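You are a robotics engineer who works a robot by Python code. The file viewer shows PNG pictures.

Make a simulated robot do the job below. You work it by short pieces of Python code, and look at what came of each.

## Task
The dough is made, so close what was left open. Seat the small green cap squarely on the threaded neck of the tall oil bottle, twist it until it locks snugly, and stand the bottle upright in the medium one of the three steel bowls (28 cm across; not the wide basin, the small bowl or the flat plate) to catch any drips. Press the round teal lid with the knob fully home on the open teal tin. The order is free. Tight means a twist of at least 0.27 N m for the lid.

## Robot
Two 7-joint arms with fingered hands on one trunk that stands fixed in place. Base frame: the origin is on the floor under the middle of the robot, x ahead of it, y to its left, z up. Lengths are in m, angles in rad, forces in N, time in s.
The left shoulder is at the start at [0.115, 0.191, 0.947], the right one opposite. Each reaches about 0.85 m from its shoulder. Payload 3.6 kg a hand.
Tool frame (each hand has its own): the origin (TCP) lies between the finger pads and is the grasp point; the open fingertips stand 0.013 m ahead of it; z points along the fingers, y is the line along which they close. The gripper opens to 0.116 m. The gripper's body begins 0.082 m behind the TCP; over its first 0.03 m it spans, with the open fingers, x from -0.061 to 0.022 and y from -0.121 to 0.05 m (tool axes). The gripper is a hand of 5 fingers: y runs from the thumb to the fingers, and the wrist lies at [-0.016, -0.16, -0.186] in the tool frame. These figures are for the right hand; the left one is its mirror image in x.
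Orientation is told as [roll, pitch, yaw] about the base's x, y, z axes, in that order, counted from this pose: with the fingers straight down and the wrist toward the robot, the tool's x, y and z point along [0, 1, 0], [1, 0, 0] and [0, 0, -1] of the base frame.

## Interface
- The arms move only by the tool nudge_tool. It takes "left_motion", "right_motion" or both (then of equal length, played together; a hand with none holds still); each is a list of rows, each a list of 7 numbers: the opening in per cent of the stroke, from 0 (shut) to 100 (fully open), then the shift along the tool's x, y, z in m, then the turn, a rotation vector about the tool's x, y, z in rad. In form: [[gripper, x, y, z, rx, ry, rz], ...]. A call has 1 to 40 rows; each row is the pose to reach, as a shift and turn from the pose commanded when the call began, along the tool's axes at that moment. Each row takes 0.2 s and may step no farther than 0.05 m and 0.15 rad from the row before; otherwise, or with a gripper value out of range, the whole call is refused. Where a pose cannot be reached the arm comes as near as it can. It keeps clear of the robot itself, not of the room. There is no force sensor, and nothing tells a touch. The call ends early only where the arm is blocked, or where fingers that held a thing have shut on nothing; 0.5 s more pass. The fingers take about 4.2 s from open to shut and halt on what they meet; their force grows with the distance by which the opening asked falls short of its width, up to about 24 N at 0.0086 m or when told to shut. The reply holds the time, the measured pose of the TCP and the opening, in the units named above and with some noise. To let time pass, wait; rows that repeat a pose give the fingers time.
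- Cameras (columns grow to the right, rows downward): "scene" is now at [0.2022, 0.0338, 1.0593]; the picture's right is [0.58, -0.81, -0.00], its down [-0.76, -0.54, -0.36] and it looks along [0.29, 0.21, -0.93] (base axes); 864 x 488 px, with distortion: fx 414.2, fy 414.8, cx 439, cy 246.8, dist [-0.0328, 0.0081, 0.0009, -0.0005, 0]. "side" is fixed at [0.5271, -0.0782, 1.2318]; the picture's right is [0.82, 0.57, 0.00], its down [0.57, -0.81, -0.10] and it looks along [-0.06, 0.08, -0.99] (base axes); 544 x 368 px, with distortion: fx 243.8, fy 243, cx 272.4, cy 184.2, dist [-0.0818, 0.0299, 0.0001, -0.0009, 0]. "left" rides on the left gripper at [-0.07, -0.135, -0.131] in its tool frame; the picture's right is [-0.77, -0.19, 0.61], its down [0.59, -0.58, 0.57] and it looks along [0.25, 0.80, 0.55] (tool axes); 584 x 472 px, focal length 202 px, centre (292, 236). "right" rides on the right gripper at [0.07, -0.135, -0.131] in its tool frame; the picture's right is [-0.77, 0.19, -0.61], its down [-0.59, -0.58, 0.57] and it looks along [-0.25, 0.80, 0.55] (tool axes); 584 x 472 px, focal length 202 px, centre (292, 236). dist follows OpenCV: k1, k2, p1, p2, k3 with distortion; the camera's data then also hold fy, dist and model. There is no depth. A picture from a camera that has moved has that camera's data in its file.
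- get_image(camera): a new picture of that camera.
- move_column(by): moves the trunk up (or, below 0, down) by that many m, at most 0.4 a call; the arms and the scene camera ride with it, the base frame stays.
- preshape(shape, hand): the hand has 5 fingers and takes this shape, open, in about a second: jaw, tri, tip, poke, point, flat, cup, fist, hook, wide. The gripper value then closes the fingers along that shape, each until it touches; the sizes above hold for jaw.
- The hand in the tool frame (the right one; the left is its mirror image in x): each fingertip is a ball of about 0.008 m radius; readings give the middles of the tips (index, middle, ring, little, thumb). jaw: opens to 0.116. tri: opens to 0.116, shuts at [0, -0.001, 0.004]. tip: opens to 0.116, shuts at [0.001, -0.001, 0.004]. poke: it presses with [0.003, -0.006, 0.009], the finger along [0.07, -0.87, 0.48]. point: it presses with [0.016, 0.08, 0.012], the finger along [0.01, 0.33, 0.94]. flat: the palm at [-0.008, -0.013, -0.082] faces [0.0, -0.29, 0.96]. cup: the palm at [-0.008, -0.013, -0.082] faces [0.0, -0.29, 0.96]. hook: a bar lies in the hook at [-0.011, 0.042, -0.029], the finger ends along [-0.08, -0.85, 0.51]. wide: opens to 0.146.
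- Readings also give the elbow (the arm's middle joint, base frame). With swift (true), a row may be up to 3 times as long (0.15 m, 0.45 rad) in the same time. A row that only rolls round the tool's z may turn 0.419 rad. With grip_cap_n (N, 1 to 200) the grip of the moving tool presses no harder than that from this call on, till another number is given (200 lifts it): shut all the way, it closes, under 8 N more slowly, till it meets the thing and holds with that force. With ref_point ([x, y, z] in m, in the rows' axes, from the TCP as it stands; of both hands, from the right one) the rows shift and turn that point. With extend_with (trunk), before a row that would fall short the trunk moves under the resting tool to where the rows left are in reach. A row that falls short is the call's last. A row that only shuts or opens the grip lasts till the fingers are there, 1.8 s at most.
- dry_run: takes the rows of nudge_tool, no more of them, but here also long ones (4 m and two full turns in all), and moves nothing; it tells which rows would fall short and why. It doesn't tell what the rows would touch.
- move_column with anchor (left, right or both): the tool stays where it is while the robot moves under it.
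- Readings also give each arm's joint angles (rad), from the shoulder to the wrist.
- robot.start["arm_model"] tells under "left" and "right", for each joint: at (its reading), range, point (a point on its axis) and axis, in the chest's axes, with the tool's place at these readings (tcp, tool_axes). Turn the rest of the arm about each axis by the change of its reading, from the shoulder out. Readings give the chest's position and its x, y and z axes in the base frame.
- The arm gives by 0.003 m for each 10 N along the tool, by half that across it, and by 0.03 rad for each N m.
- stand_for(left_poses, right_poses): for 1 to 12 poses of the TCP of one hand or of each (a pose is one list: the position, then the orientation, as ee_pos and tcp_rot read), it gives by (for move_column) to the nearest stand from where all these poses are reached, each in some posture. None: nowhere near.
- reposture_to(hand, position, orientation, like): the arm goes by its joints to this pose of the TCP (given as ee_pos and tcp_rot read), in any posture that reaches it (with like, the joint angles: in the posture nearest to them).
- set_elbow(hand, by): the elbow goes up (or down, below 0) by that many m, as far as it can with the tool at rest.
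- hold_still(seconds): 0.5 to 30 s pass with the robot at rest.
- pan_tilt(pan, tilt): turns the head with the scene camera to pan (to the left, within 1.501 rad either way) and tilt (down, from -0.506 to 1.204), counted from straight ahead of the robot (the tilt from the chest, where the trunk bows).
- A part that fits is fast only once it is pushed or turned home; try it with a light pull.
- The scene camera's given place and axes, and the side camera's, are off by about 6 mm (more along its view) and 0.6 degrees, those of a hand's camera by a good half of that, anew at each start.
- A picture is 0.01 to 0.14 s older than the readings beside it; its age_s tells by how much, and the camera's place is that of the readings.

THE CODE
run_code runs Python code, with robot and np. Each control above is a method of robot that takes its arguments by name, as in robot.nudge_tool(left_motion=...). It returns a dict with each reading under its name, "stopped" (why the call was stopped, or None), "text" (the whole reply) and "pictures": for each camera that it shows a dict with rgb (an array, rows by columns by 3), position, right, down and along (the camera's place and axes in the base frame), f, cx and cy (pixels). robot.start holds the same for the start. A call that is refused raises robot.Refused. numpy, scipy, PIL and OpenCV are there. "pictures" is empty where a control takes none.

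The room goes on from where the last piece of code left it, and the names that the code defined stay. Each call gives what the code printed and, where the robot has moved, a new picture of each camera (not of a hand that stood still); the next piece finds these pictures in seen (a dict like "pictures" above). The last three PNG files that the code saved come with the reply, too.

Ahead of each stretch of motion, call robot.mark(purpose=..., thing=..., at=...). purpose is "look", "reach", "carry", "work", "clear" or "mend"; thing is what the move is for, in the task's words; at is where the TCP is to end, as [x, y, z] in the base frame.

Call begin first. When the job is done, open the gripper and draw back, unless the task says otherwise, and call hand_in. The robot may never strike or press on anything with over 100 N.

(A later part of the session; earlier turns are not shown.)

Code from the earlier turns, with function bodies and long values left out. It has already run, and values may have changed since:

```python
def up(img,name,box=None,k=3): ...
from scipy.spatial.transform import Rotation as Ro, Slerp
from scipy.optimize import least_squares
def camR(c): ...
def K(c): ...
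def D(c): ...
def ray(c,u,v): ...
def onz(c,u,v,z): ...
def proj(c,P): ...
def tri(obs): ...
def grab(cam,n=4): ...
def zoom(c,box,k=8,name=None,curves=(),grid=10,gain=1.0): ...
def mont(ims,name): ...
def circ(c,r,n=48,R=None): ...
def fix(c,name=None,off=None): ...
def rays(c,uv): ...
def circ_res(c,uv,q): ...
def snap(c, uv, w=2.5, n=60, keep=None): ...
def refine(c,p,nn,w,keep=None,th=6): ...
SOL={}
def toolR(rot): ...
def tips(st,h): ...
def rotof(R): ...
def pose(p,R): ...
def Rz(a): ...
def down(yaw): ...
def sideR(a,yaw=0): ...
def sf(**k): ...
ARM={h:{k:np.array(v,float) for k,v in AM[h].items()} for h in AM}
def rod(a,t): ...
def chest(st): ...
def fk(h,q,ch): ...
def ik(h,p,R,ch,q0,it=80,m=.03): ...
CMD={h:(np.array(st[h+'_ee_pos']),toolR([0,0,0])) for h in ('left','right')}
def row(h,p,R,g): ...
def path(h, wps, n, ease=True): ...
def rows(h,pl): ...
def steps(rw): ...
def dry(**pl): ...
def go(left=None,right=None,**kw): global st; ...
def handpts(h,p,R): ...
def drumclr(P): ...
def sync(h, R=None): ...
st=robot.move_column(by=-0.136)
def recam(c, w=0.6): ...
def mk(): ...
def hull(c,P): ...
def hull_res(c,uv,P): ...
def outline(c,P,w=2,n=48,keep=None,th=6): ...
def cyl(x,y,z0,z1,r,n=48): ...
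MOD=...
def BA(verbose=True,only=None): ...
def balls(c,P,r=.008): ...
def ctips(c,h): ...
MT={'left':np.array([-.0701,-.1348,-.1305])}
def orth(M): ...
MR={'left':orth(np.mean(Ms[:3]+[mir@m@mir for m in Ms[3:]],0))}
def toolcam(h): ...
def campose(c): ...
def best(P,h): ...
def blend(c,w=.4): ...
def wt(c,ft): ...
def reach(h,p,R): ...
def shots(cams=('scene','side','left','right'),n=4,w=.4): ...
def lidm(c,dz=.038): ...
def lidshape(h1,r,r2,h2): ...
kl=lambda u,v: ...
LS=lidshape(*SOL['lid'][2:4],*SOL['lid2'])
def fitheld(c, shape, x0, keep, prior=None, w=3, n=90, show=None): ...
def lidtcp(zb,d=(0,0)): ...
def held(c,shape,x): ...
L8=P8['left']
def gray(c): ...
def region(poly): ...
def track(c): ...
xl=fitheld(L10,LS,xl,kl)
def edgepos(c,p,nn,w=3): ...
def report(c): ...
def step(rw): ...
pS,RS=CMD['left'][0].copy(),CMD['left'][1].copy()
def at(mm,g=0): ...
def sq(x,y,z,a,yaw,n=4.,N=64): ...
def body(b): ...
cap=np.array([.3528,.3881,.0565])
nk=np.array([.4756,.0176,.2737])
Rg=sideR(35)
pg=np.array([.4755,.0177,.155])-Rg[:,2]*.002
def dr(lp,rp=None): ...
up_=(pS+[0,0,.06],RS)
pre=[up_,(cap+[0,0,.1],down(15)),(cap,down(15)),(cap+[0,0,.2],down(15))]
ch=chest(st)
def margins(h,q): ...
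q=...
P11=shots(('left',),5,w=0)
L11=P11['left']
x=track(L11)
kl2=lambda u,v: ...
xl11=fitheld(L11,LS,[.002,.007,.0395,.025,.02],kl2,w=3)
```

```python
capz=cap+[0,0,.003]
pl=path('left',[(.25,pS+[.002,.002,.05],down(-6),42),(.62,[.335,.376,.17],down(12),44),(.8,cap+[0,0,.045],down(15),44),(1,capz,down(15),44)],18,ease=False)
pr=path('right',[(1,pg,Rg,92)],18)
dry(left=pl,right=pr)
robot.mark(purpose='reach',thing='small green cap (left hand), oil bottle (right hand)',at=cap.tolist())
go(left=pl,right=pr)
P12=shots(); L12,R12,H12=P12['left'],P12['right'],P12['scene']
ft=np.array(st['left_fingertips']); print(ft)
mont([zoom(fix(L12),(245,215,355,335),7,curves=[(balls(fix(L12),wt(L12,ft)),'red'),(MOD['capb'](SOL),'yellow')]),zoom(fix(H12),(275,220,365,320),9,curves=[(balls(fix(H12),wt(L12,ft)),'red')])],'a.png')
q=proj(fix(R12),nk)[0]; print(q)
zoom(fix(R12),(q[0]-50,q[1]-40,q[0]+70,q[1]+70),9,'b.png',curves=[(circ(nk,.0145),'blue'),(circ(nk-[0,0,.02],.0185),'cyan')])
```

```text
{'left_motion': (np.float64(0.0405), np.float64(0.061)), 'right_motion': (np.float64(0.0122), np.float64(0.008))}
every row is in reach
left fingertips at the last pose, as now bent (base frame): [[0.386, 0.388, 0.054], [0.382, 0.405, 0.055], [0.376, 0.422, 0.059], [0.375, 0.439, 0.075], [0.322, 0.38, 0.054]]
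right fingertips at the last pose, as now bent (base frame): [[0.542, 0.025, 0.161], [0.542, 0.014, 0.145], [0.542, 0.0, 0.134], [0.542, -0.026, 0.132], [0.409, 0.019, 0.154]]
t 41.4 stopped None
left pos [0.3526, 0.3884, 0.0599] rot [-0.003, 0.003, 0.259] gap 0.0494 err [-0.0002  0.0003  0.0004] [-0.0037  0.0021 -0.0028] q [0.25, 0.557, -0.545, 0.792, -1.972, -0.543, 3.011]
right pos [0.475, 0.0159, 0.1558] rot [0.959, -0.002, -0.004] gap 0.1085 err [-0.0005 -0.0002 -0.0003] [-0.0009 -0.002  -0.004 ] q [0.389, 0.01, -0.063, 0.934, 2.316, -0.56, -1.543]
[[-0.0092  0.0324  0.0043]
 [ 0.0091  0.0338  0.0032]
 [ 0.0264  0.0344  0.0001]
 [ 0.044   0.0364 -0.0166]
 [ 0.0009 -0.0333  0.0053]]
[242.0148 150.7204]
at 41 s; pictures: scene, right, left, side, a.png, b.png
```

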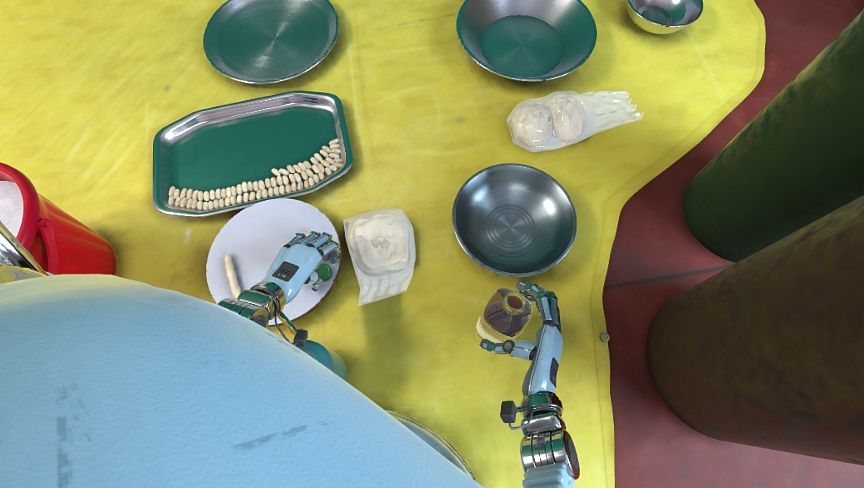

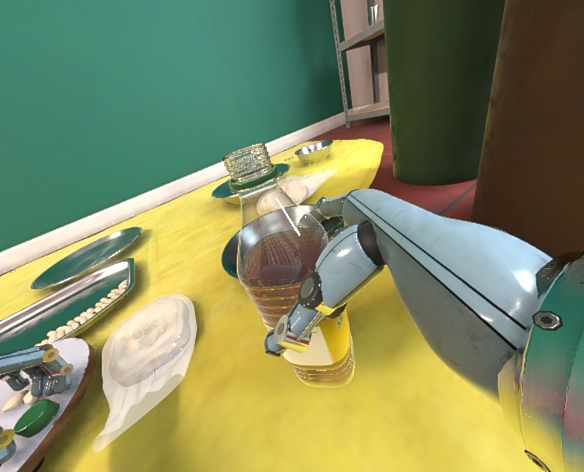

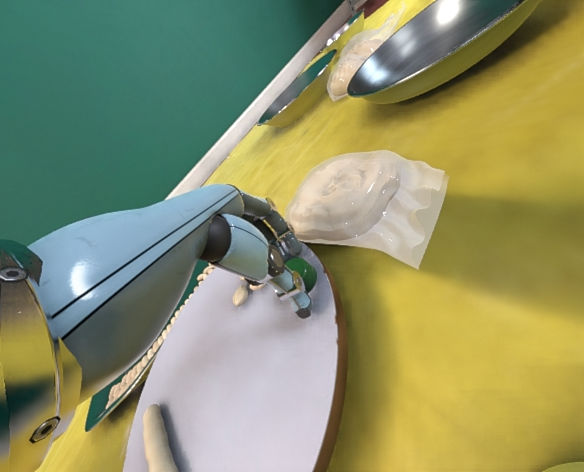

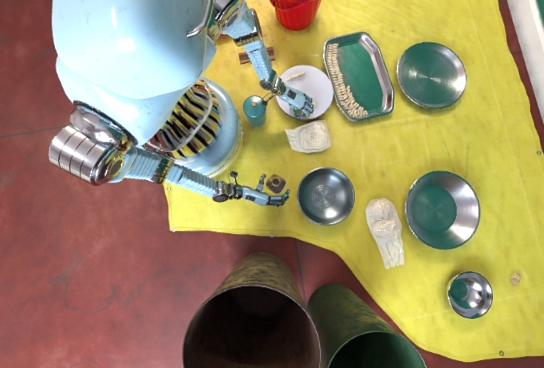

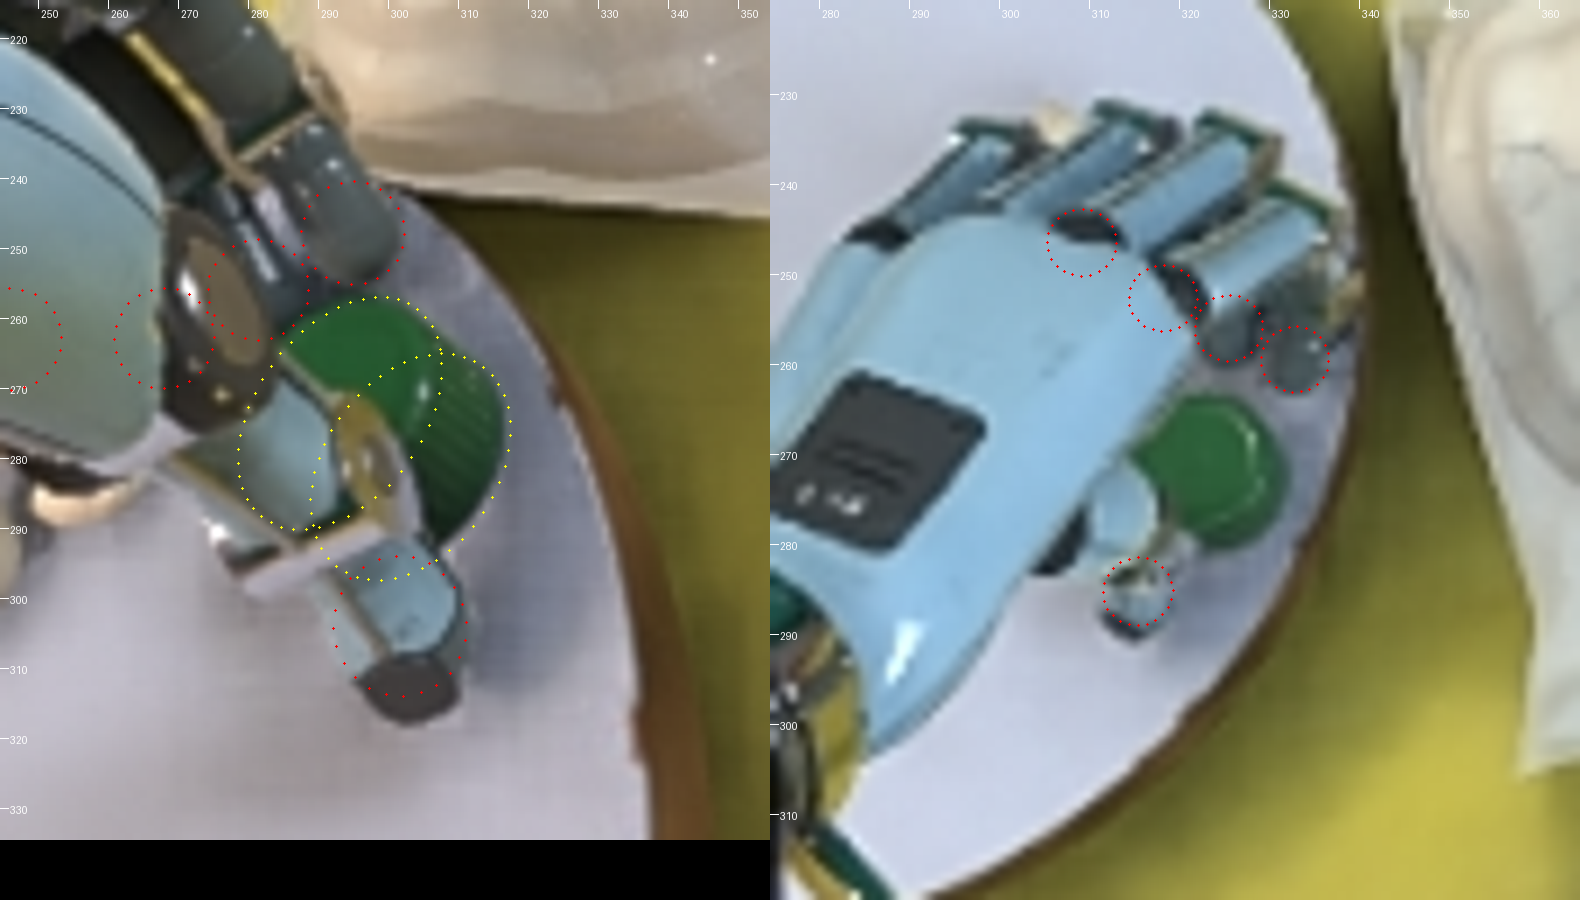

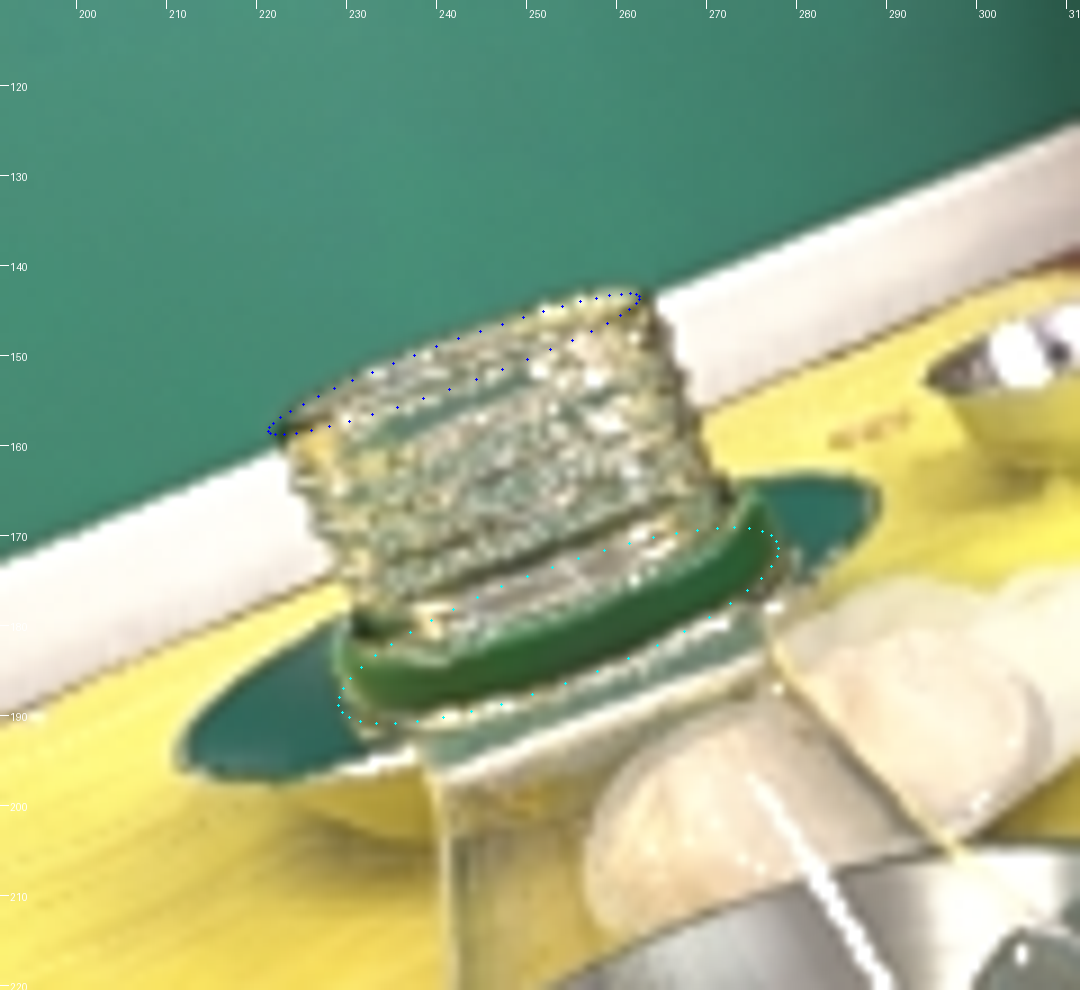

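```python
cg=np.array([.3528,.3883,.057])
pl=[(cg,down(15),40),(cg,down(15),0)]; pr=[(pg,Rg,85),(pg,Rg,0)]
dry(left=pl,right=pr)
robot.mark(purpose='reach',thing='small green cap (left hand), oil bottle (right hand)',at=cg.tolist())
go(left=pl,right=pr)
P13=shots(); L13,R13,H13=P13['left'],P13['right'],P13['scene']
ft=np.array(st['left_fingertips']); print(ft); print(np.array(st['right_fingertips']))
mont([zoom(fix(L13),(245,215,355,335),7,curves=[(balls(fix(L13),wt(L13,ft)),'red'),(MOD['capb'](SOL),'yellow')]),zoom(fix(R13),(0,360,100,460),8)],'a.png')
mont([zoom(fix(R13),(200,120,300,220),9,curves=[(circ(nk,.0145),'blue'),(circ(nk-[0,0,.02],.0185),'cyan')]),zoom(fix(H13),(470,270,570,370),8,curves=[(circ(nk,.0145),'blue')])],'b.png')
```

```text
{'left_motion': (np.float64(0.0025), np.float64(0.0)), 'right_motion': (np.float64(0.0), np.float64(0.0))}
every row is in reach
left fingertips at the last pose, as now bent (base frame): [[0.387, 0.388, 0.053], [0.382, 0.406, 0.053], [0.379, 0.423, 0.057], [0.377, 0.44, 0.074], [0.321, 0.381, 0.052]]
right fingertips at the last pose, as now bent (base frame): [[0.538, 0.025, 0.16], [0.538, 0.013, 0.146], [0.538, 0.0, 0.134], [0.54, -0.024, 0.131], [0.413, 0.019, 0.154]]
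t 43.4 stopped None
left pos [0.3524, 0.3876, 0.0576] rot [-0.003, 0.003, 0.259] gap 0.0293 err [-0.0004 -0.0007  0.0006] [-0.0037  0.0021 -0.0028] q [0.253, 0.555, -0.548, 0.784, -1.974, -0.546, 3.016]
right pos [0.4749, 0.0154, 0.156] rot [0.961, -0.005, -0.009] gap 0.0876 err [-0.0006 -0.0007 -0.0001] [ 0.001 -0.005 -0.009] q [0.389, 0.01, -0.061, 0.932, 2.316, -0.564, -1.548]
[[-0.0088  0.0251  0.0052]
 [ 0.0092  0.0268  0.0046]
 [ 0.0272  0.0183  0.0007]
 [ 0.0422  0.021  -0.0168]
 [ 0.0004 -0.0201  0.0035]]
[[ 0.0076  0.0463  0.0052]
 [-0.0097  0.0469  0.0047]
 [-0.0264  0.0474  0.0003]
 [-0.0432  0.0467 -0.0179]
 [-0.0007 -0.0495  0.0066]]
at 43 s; pictures: scene, right, left, side, a.png, b.png
```

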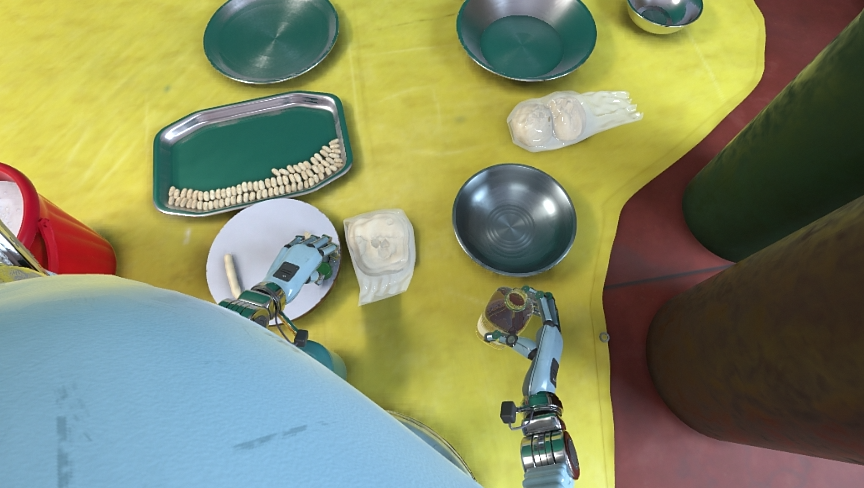

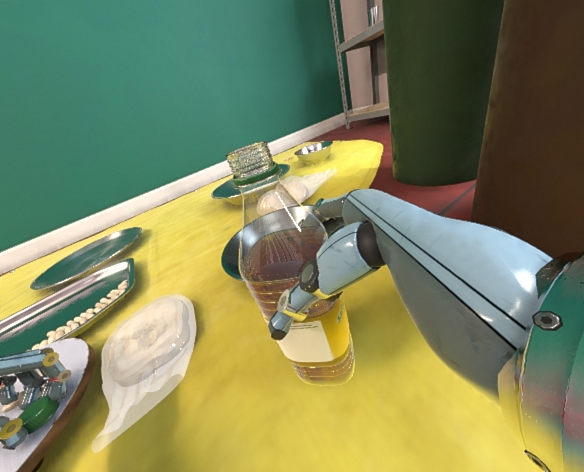

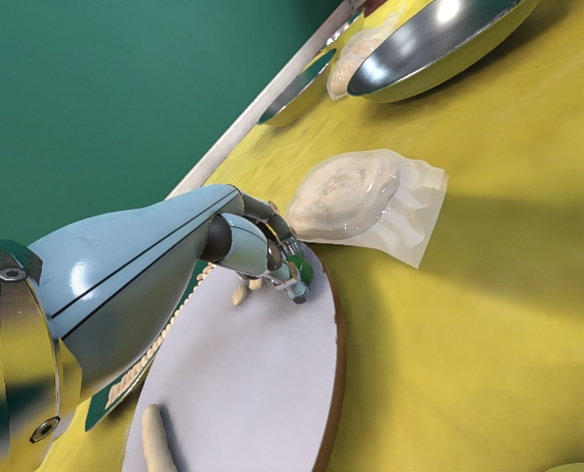

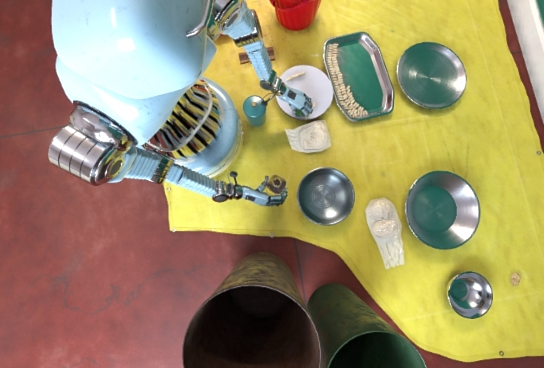

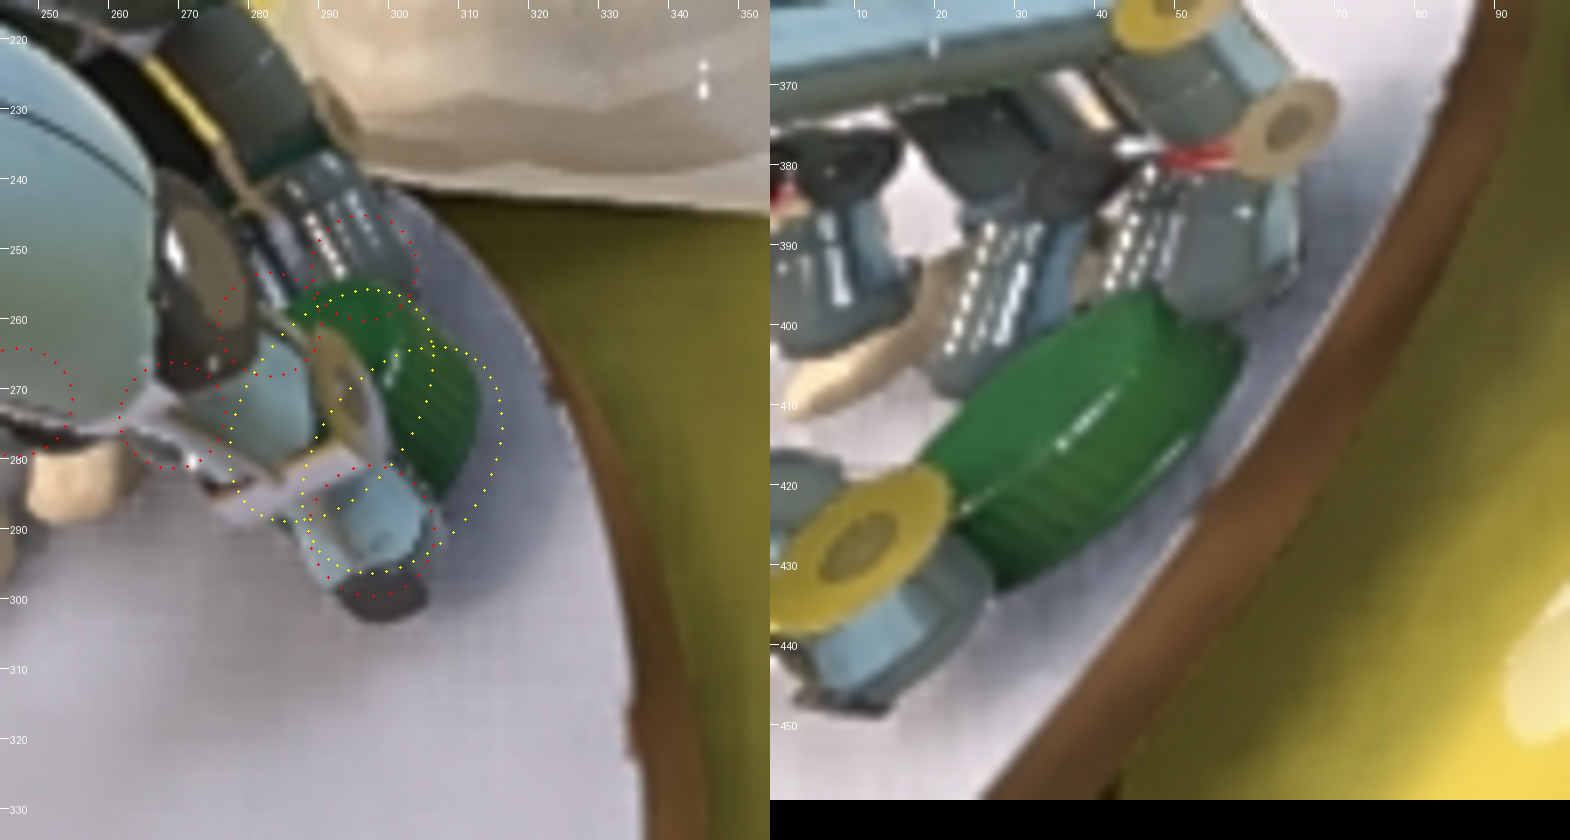

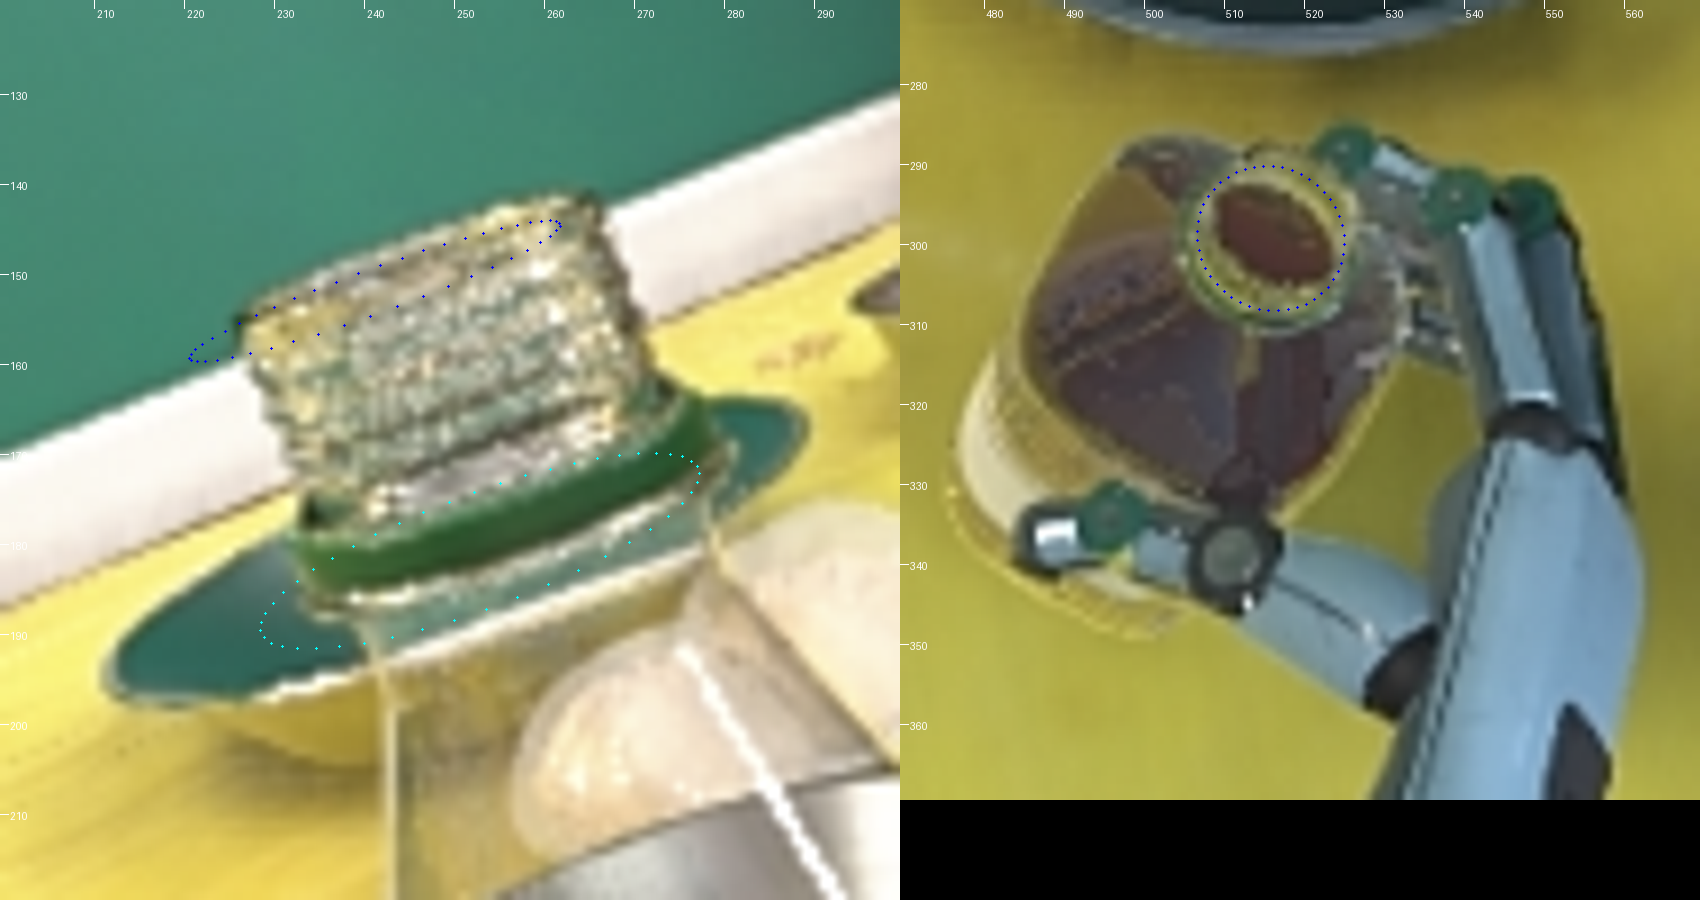

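```python
Y0=45
offc=np.array([.0005,.0028,.016])
hov=nk+[0,0,.018]-down(Y0)@offc
pl=path('left',[(.18,cg+[0,0,.08],down(15),0),(.45,[.385,.29,.30],down(20),0),(.78,[.465,.05,.355],down(40),0),(1,hov,down(Y0),0)],21,ease=False)
pg2=pg+[-.003,0,0]
pr=path('right',[(1,pg2,Rg,0)],21)
dry(left=pl,right=pr)
robot.mark(purpose='carry',thing='small green cap',at=hov.tolist())
go(left=pl,right=pr)
P14=shots(); L14,R14,H14=P14['left'],P14['right'],P14['scene']
print(st['text'])
CS=np.r_[cyl(0,0,0,.0155,.0176,72),circ([0,0,.017],.0162,72)]
xc=np.r_[offc,0,0]
cv=[(circ(nk,.0145),'blue'),(circ(nk-[0,0,.02],.0185),'cyan'),(held(L14,CS,xc),'yellow')]
mont([zoom(fix(R14),(185,70,300,210),7,curves=cv),zoom(fix(L14),(260,230,350,330),10,curves=cv)],'a.png')
```

```text
{'left_motion': (np.float64(0.0468), np.float64(0.062)), 'right_motion': (np.float64(0.0002), np.float64(0.0))}
every row is in reach
left fingertips at the last pose, as now bent (base frame): [[0.498, 0.026, 0.302], [0.487, 0.04, 0.302], [0.468, 0.047, 0.307], [0.459, 0.06, 0.324], [0.459, 0.002, 0.303]]
right fingertips at the last pose, as now bent (base frame): [[0.519, 0.025, 0.16], [0.52, 0.014, 0.145], [0.52, 0.0, 0.134], [0.519, -0.023, 0.131], [0.424, 0.02, 0.152]]
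t 48.1 stopped None
left pos [0.4742, 0.0149, 0.3059] rot [0.001, 0.0, 0.78] gap 0.0292 err [ 0.0002 -0.0004 -0.0018] [ 0.0007  0.0007 -0.0054] q [0.529, -0.019, -0.81, 1.705, -0.955, -1.773, 1.574]
right pos [0.4731, 0.0158, 0.1558] rot [0.96, -0.009, -0.005] gap 0.0877 err [ 0.0006 -0.0003 -0.0003] [ 0.    -0.009 -0.005] q [0.382, 0.005, -0.054, 0.929, 2.318, -0.576, -1.56]
time: 48.1
left_ee_pos: [0.4742, 0.0149, 0.3059]
left_tcp_rot: [0.001, 0.0, 0.78]
left_finger_gap: 0.0292
left_shape: jaw
left_fingertips: [[-0.0101, 0.0253, 0.0043], [0.0101, 0.0256, 0.0042], [0.0272, 0.0183, 0.0007], [0.0422, 0.021, -0.0168], [-0.0009, -0.0198, 0.0035]]
left_joint angles: [0.529, -0.019, -0.81, 1.705, -0.955, -1.773, 1.574]
left_elbow: [0.1813, 0.1501, 0.484]
right_ee_pos: [0.4731, 0.0158, 0.1558]
right_tcp_rot: [0.96, -0.009, -0.005]
right_finger_gap: 0.0877
right_shape: jaw
right_fingertips: [[0.0076, 0.0463, 0.0052], [-0.0097, 0.0469, 0.0047], [-0.0283, 0.0459, -0.0007], [-0.0432, 0.0467, -0.0179], [0.0, -0.0499, 0.0056]]
right_joint angles: [0.382, 0.005, -0.054, 0.929, 2.318, -0.576, -1.56]
right_elbow: [0.1503, -0.1807, 0.4821]
left joints allow a turn about the tool's z of: [4.712, 0.0]
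right joints allow a turn about the tool's z of: [0.698, -0.175]
trunk travel left (down, up): [0.0, 0.762]
chest position: [0.1678, -0.0001, 0.8104]
chest axes: [[0.8298, 0.0001, -0.558], [0.0, 1.0, 0.0001], [0.558, 0.0, 0.8298]]
head pan, tilt: [0.621, 1.201]
at 48 s; pictures: scene, right, left, side, a.png
```

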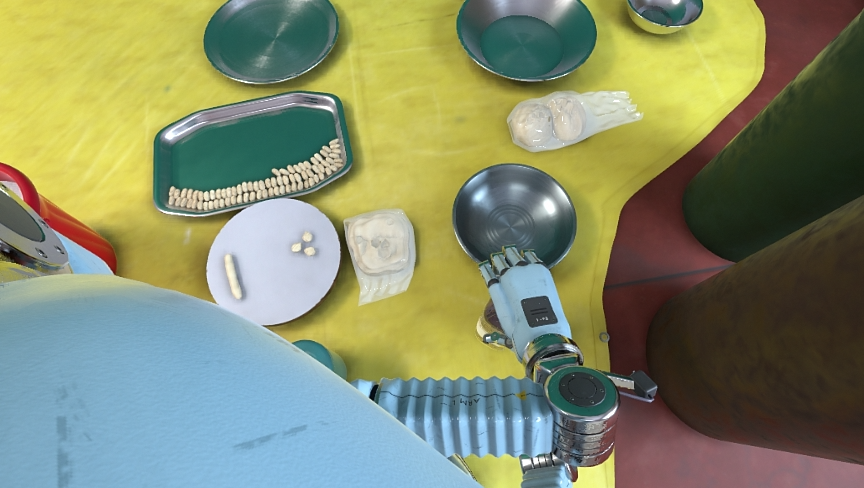

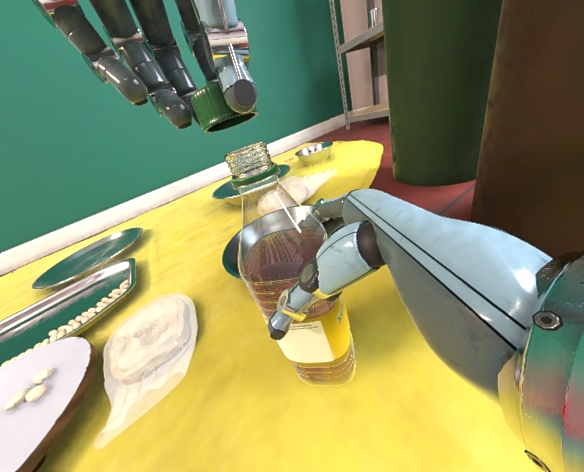

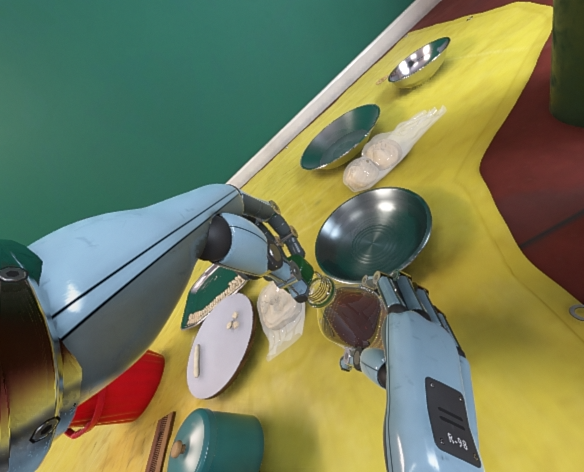

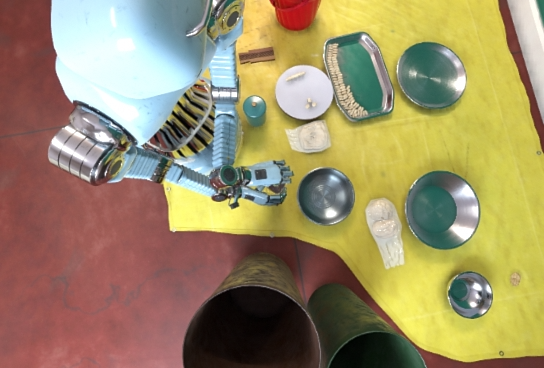

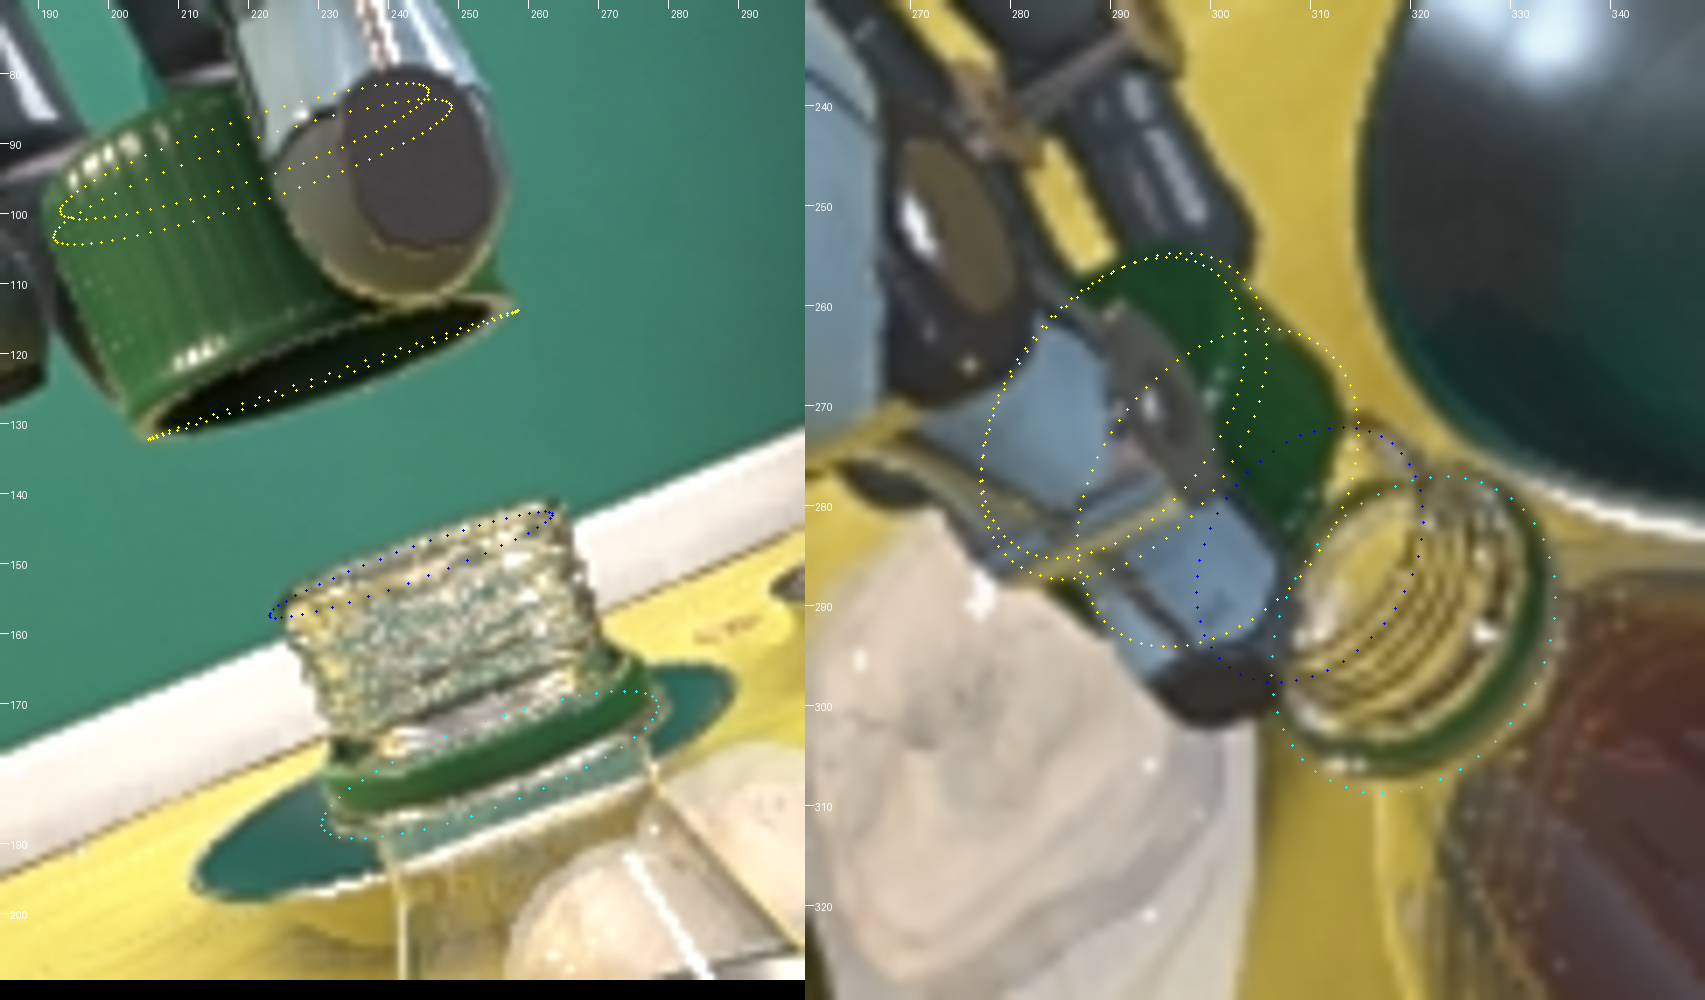

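```python
def z2p(pts,o,k,dx=0): return (np.array(pts,float)-[dx,0])/k-.5+o
def place(shape,x): return shape@Ro.from_rotvec([x[3],x[4],0]).as_matrix().T+x[:3]
cR,cL=fix(R14),fix(L14)
ell=z2p([(133,430),(517,303),(200,378),(300,338),(400,305),(480,291),(200,432),(300,405),(400,368),(480,332)],(185,70),7)
silR=z2p([(43,200),(60,250),(90,325),(120,398),(100,132),(160,102),(215,84),(500,262)],(185,70),7)
silL=z2p([(1120,262),(1170,251),(1215,260),(1250,293),(1300,340),(1335,385),(1344,425),(1335,475),(1310,520)],(260,230),10,805)
def fc(x):
    sh=CS*[x[5]/.0176,x[5]/.0176,x[6]/.017]
    return np.r_[hull_res(cR,ell,place(sh[:72],x)),hull_res(cR,silR,place(sh,x)),hull_res(cL,silL,place(sh,x)),(x[5]-.0176)/.0004,(x[6]-.017)/.001]
so=least_squares(fc,np.r_[nk+[0,0,.018],-.07,.1,.0176,.017],x_scale=[.001]*3+[.02]*2+[.001]*2); capw=so.x; print('cap',capw,so.fun.round(1))
mont([zoom(cR,(185,70,270,140),11,curves=[(place(CS,capw),'yellow')]),zoom(cL,(280,245,345,315),12,curves=[(place(CS,capw),'yellow')],gain=1.4)],'a.png')
mont([zoom(cR,(215,132,290,200),12),zoom(cL,(298,264,342,314),17,gain=1.3)],'b.png')
```

```text
cap [ 0.4744  0.0178  0.2912 -0.0522  0.1088  0.0176  0.0172] [ 0.4  1.1  0.  -0.2  0.1  0.1  0.3  0.  -0.   0.4  0.3 -0.8 -0.2  0.2  0.2 -0.1 -0.4  0.5  0.5  0.3 -0.3 -0.6 -0.3 -0.5 -0.5 -0.5 -0.9 -0.1  0.2]
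at 48 s; pictures: a.png, b.png
```

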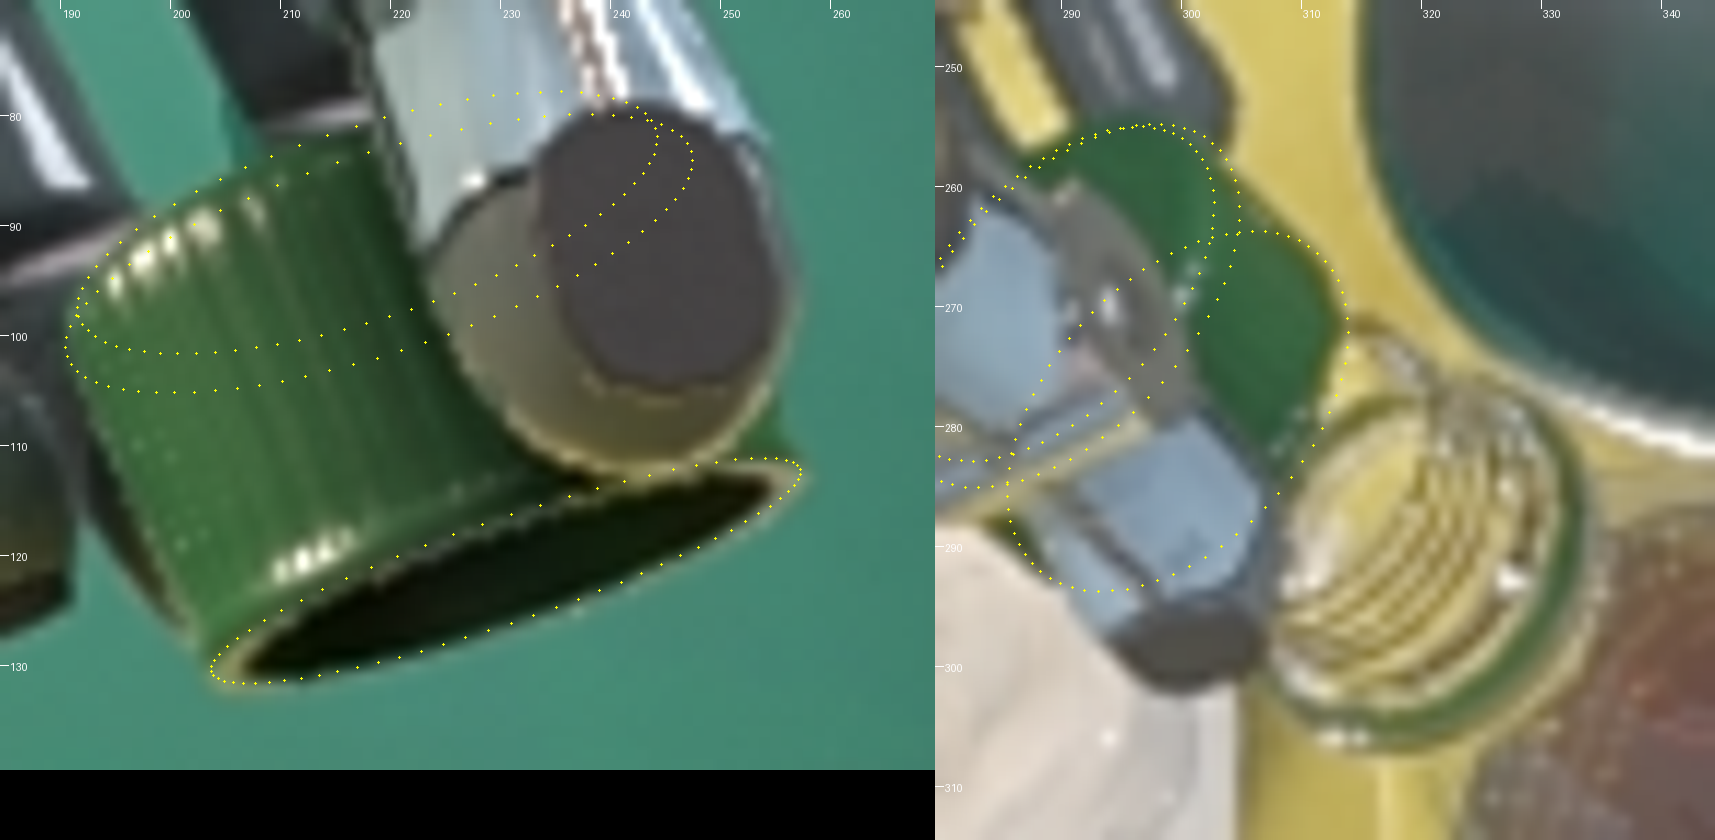

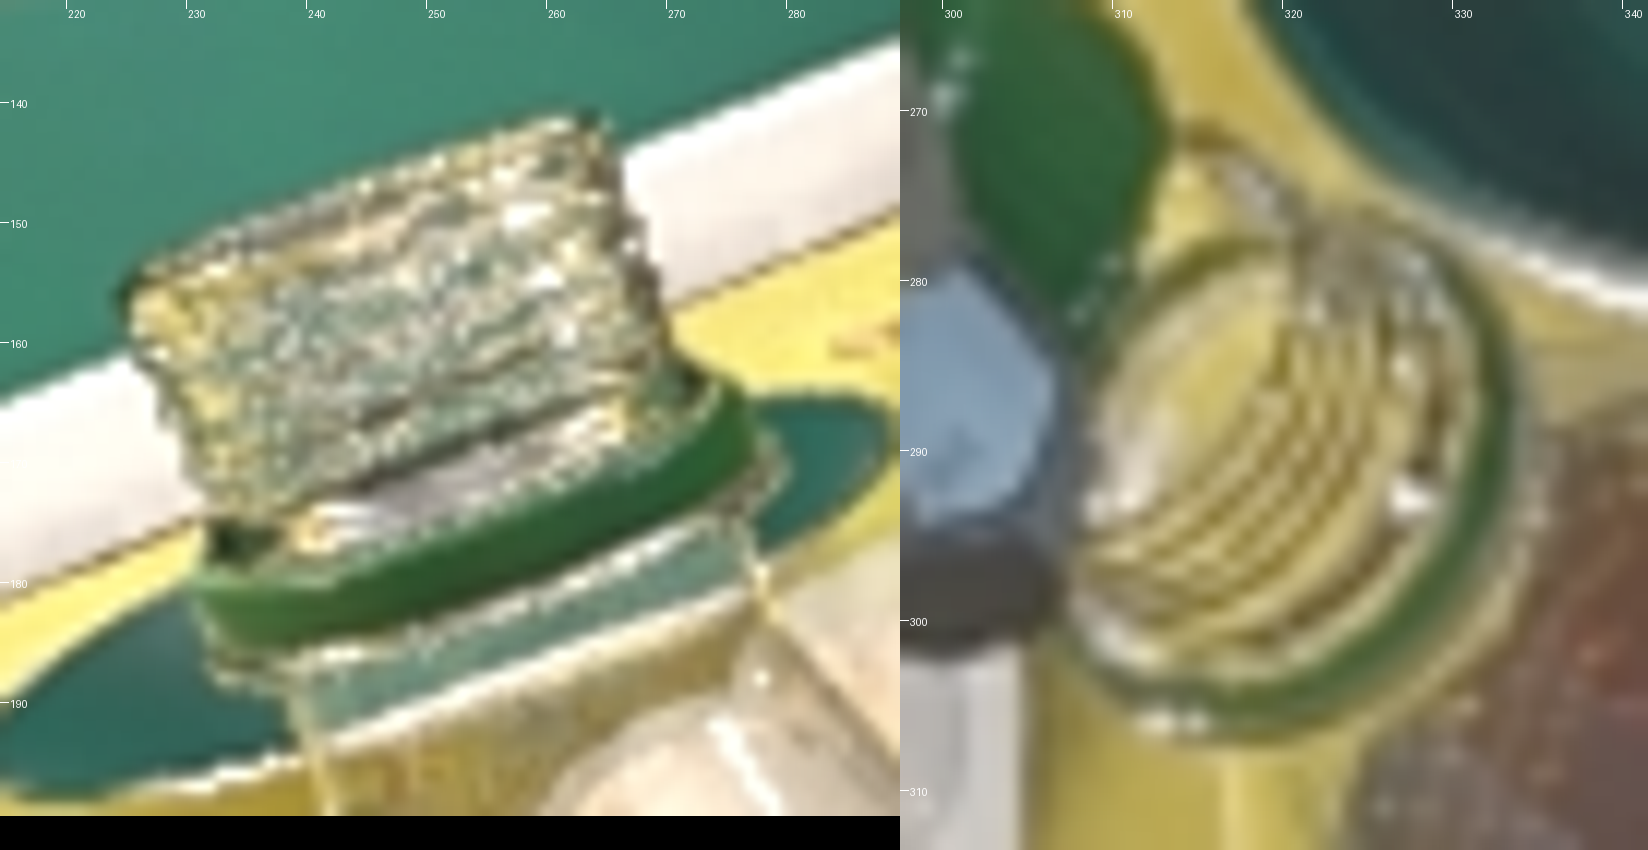

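```python
def capshape(rl,rb,h): return np.r_[circ([0,0,0],rl,72),circ([0,0,.001],rl,72),circ([0,0,h-.0015],rb,72),circ([0,0,h],rb-.0014,72)]
def fc(x):
    sh=capshape(*x[5:8])
    return np.r_[hull_res(cR,ell,place(sh[:72],x))*1.5,hull_res(cR,silR[[0,1,3,4,5,6]],place(sh,x)),hull_res(cL,silL,place(sh,x)),(x[5]-.0178)/.0005,(x[6]-.0172)/.0005,(x[7]-.017)/.001]
so=least_squares(fc,np.r_[capw[:5],.0178,.0172,.017],x_scale=[.001]*3+[.02]*2+[.001]*3); capw=so.x; print('cap',capw,so.fun.round(1)); CS=capshape(*capw[5:])
rt=z2p([(195,578),(260,585),(330,583),(450,550),(570,505),(680,450),(735,390)],(215,132),12)
rb=z2p([(215,640),(270,655),(350,648),(480,605),(600,555),(700,505),(755,450),(195,600),(750,420)],(215,132),12)
nt=z2p([(120,290),(150,262),(250,218),(380,168),(500,130),(570,113),(600,117),(133,350),(165,420),(190,490),(622,175),(655,270),(672,335)],(215,132),12)
rl=z2p([(1060,630),(1110,695),(1230,735),(1330,715),(1420,645),(1485,545),(1510,430),(1500,340),(1465,270),(1120,310),(1170,258),(1230,235)],(298,264),17,900)
nl=z2p([(1190,122),(1240,140),(1285,182)],(298,264),17,900)
def neckparts(x): return place(cyl(0,0,-x[6],-x[7],x[5],72),x),place(cyl(0,0,0,-.016,x[8],72),x)
def fn(x):
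    rg,ne=neckparts(x)
    return np.r_[hull_res(cR,rt,rg[:72]),hull_res(cR,rb,rg),hull_res(cR,nt,ne),hull_res(cL,rl,rg),hull_res(cL,nl,ne),x[3:5]/.02]
so=least_squares(fn,np.r_[nk,0,0,.0175,.016,.0195,.015],x_scale=[.001]*3+[.02]*2+[.001]*4); nw=so.x; print('neck',nw,so.fun.round(1))
print(nw[:5]-capw[:5],L14['tool'][0]-CMD['left'][0])
```

```text
cap [ 0.4746  0.0179  0.2912 -0.0522  0.1078  0.0178  0.0172  0.0174] [ 0.   1.4  0.1 -0.2  0.3  0.2  0.2 -0.1 -0.2  0.5  0.6 -0.4 -0.1  0.2 -0.1 -0.5  0.5  0.4 -0.1 -0.5 -0.4 -0.8 -0.7 -0.6 -1.  -0.   0.   0.4]
neck [ 0.4764  0.017   0.2744 -0.0044  0.0037  0.0173  0.0159  0.0193  0.0148] [-0.4 -0.9 -0.1  0.   0.2  0.4 -0.1  0.1  0.1  0.4 -0.2 -0.3  0.1  0.1  0.2  0.1 -0.6  0.1  0.   0.1  0.1  0.2 -0.1 -0.1 -0.1  0.4  0.   0.1 -0.3 -0.   0.4
  0.   0.1 -0.1 -0.2 -0.3  0.   0.6 -0.2  0.1 -0.5  0.4  0.2 -0.2 -0.2  0.2]
[ 0.0019 -0.0009 -0.0168  0.0478 -0.104 ] [-0.0002  0.     -0.0013]
at 48 s; pictures: none, as the robot has not moved
```

```python
def setrel(x):
    global REL
    Rc=Ro.from_rotvec([x[3],x[4],0]).as_matrix(); p,R=CMD['left']; REL=(Rc.T@(p-x[:3]),Rc.T@R)
setrel(capw); NK=nw[:3].copy()
def capat(dz,th=0,g=0): 
    Q=Rz(-th); return (NK+[0,0,dz*1e-3]+Q@REL[0],Q@REL[1],g)
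def line(a,b,n): return [a+(b-a)*(i+1)/n for i in range(n)]
pl=path('left',[(1,*capat(2))],5)
dry(left=pl+[capat(-10)]+[capat(-12,t) for t in line(0,220,28)])
robot.mark(purpose='carry',thing='small green cap',at=capat(2)[0].tolist())
go(left=pl)
def view(P,x,name='a.png'):
    cR,cL=fix(P['right']),fix(P['left']); cv=[(place(CS,x)[::2],'yellow'),(neckparts(nw)[0][::2],'red')]
    mont([zoom(cR,(195,95,305,205),8,curves=cv),zoom(cL,(270,240,345,315),11.7,curves=cv,gain=1.3)],name)
P15=shots(('left','right')); view(P15,np.r_[NK+[0,0,.002],0,0]); print(st['left_fingertips'])
```

```text
{'left_motion': (np.float64(0.012), np.float64(0.137))}
left hand would fall short: row 29, 30, 31, 32, 33, 34 (row 29: the arm would meet the robot's body; short by 0.0 m and 2.461 rad; another posture of the arm reaches the last pose; with extend_with the robot looks for a place from which the rows are in reach)
left fingertips at the last pose, as now bent (base frame): [[0.454, 0.026, 0.277], [0.455, 0.006, 0.276], [0.465, -0.011, 0.279], [0.465, -0.027, 0.296], [0.5, 0.021, 0.272]]
t 49.6 stopped None
left pos [0.4737, 0.0131, 0.2916] rot [-0.042, -0.105, 0.783] gap 0.029 err [-0.0004 -0.0004 -0.001 ] [-0.0075  0.0039 -0.0049] q [0.522, -0.019, -0.864, 1.585, -1.051, -1.728, 1.723]
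[[-0.009, 0.024, 0.0055], [0.0092, 0.0278, 0.0047], [0.0272, 0.0183, 0.0007], [0.0422, 0.021, -0.0168], [0.0013, -0.0189, 0.0034]]
at 50 s; pictures: scene, right, left, side, a.png
```

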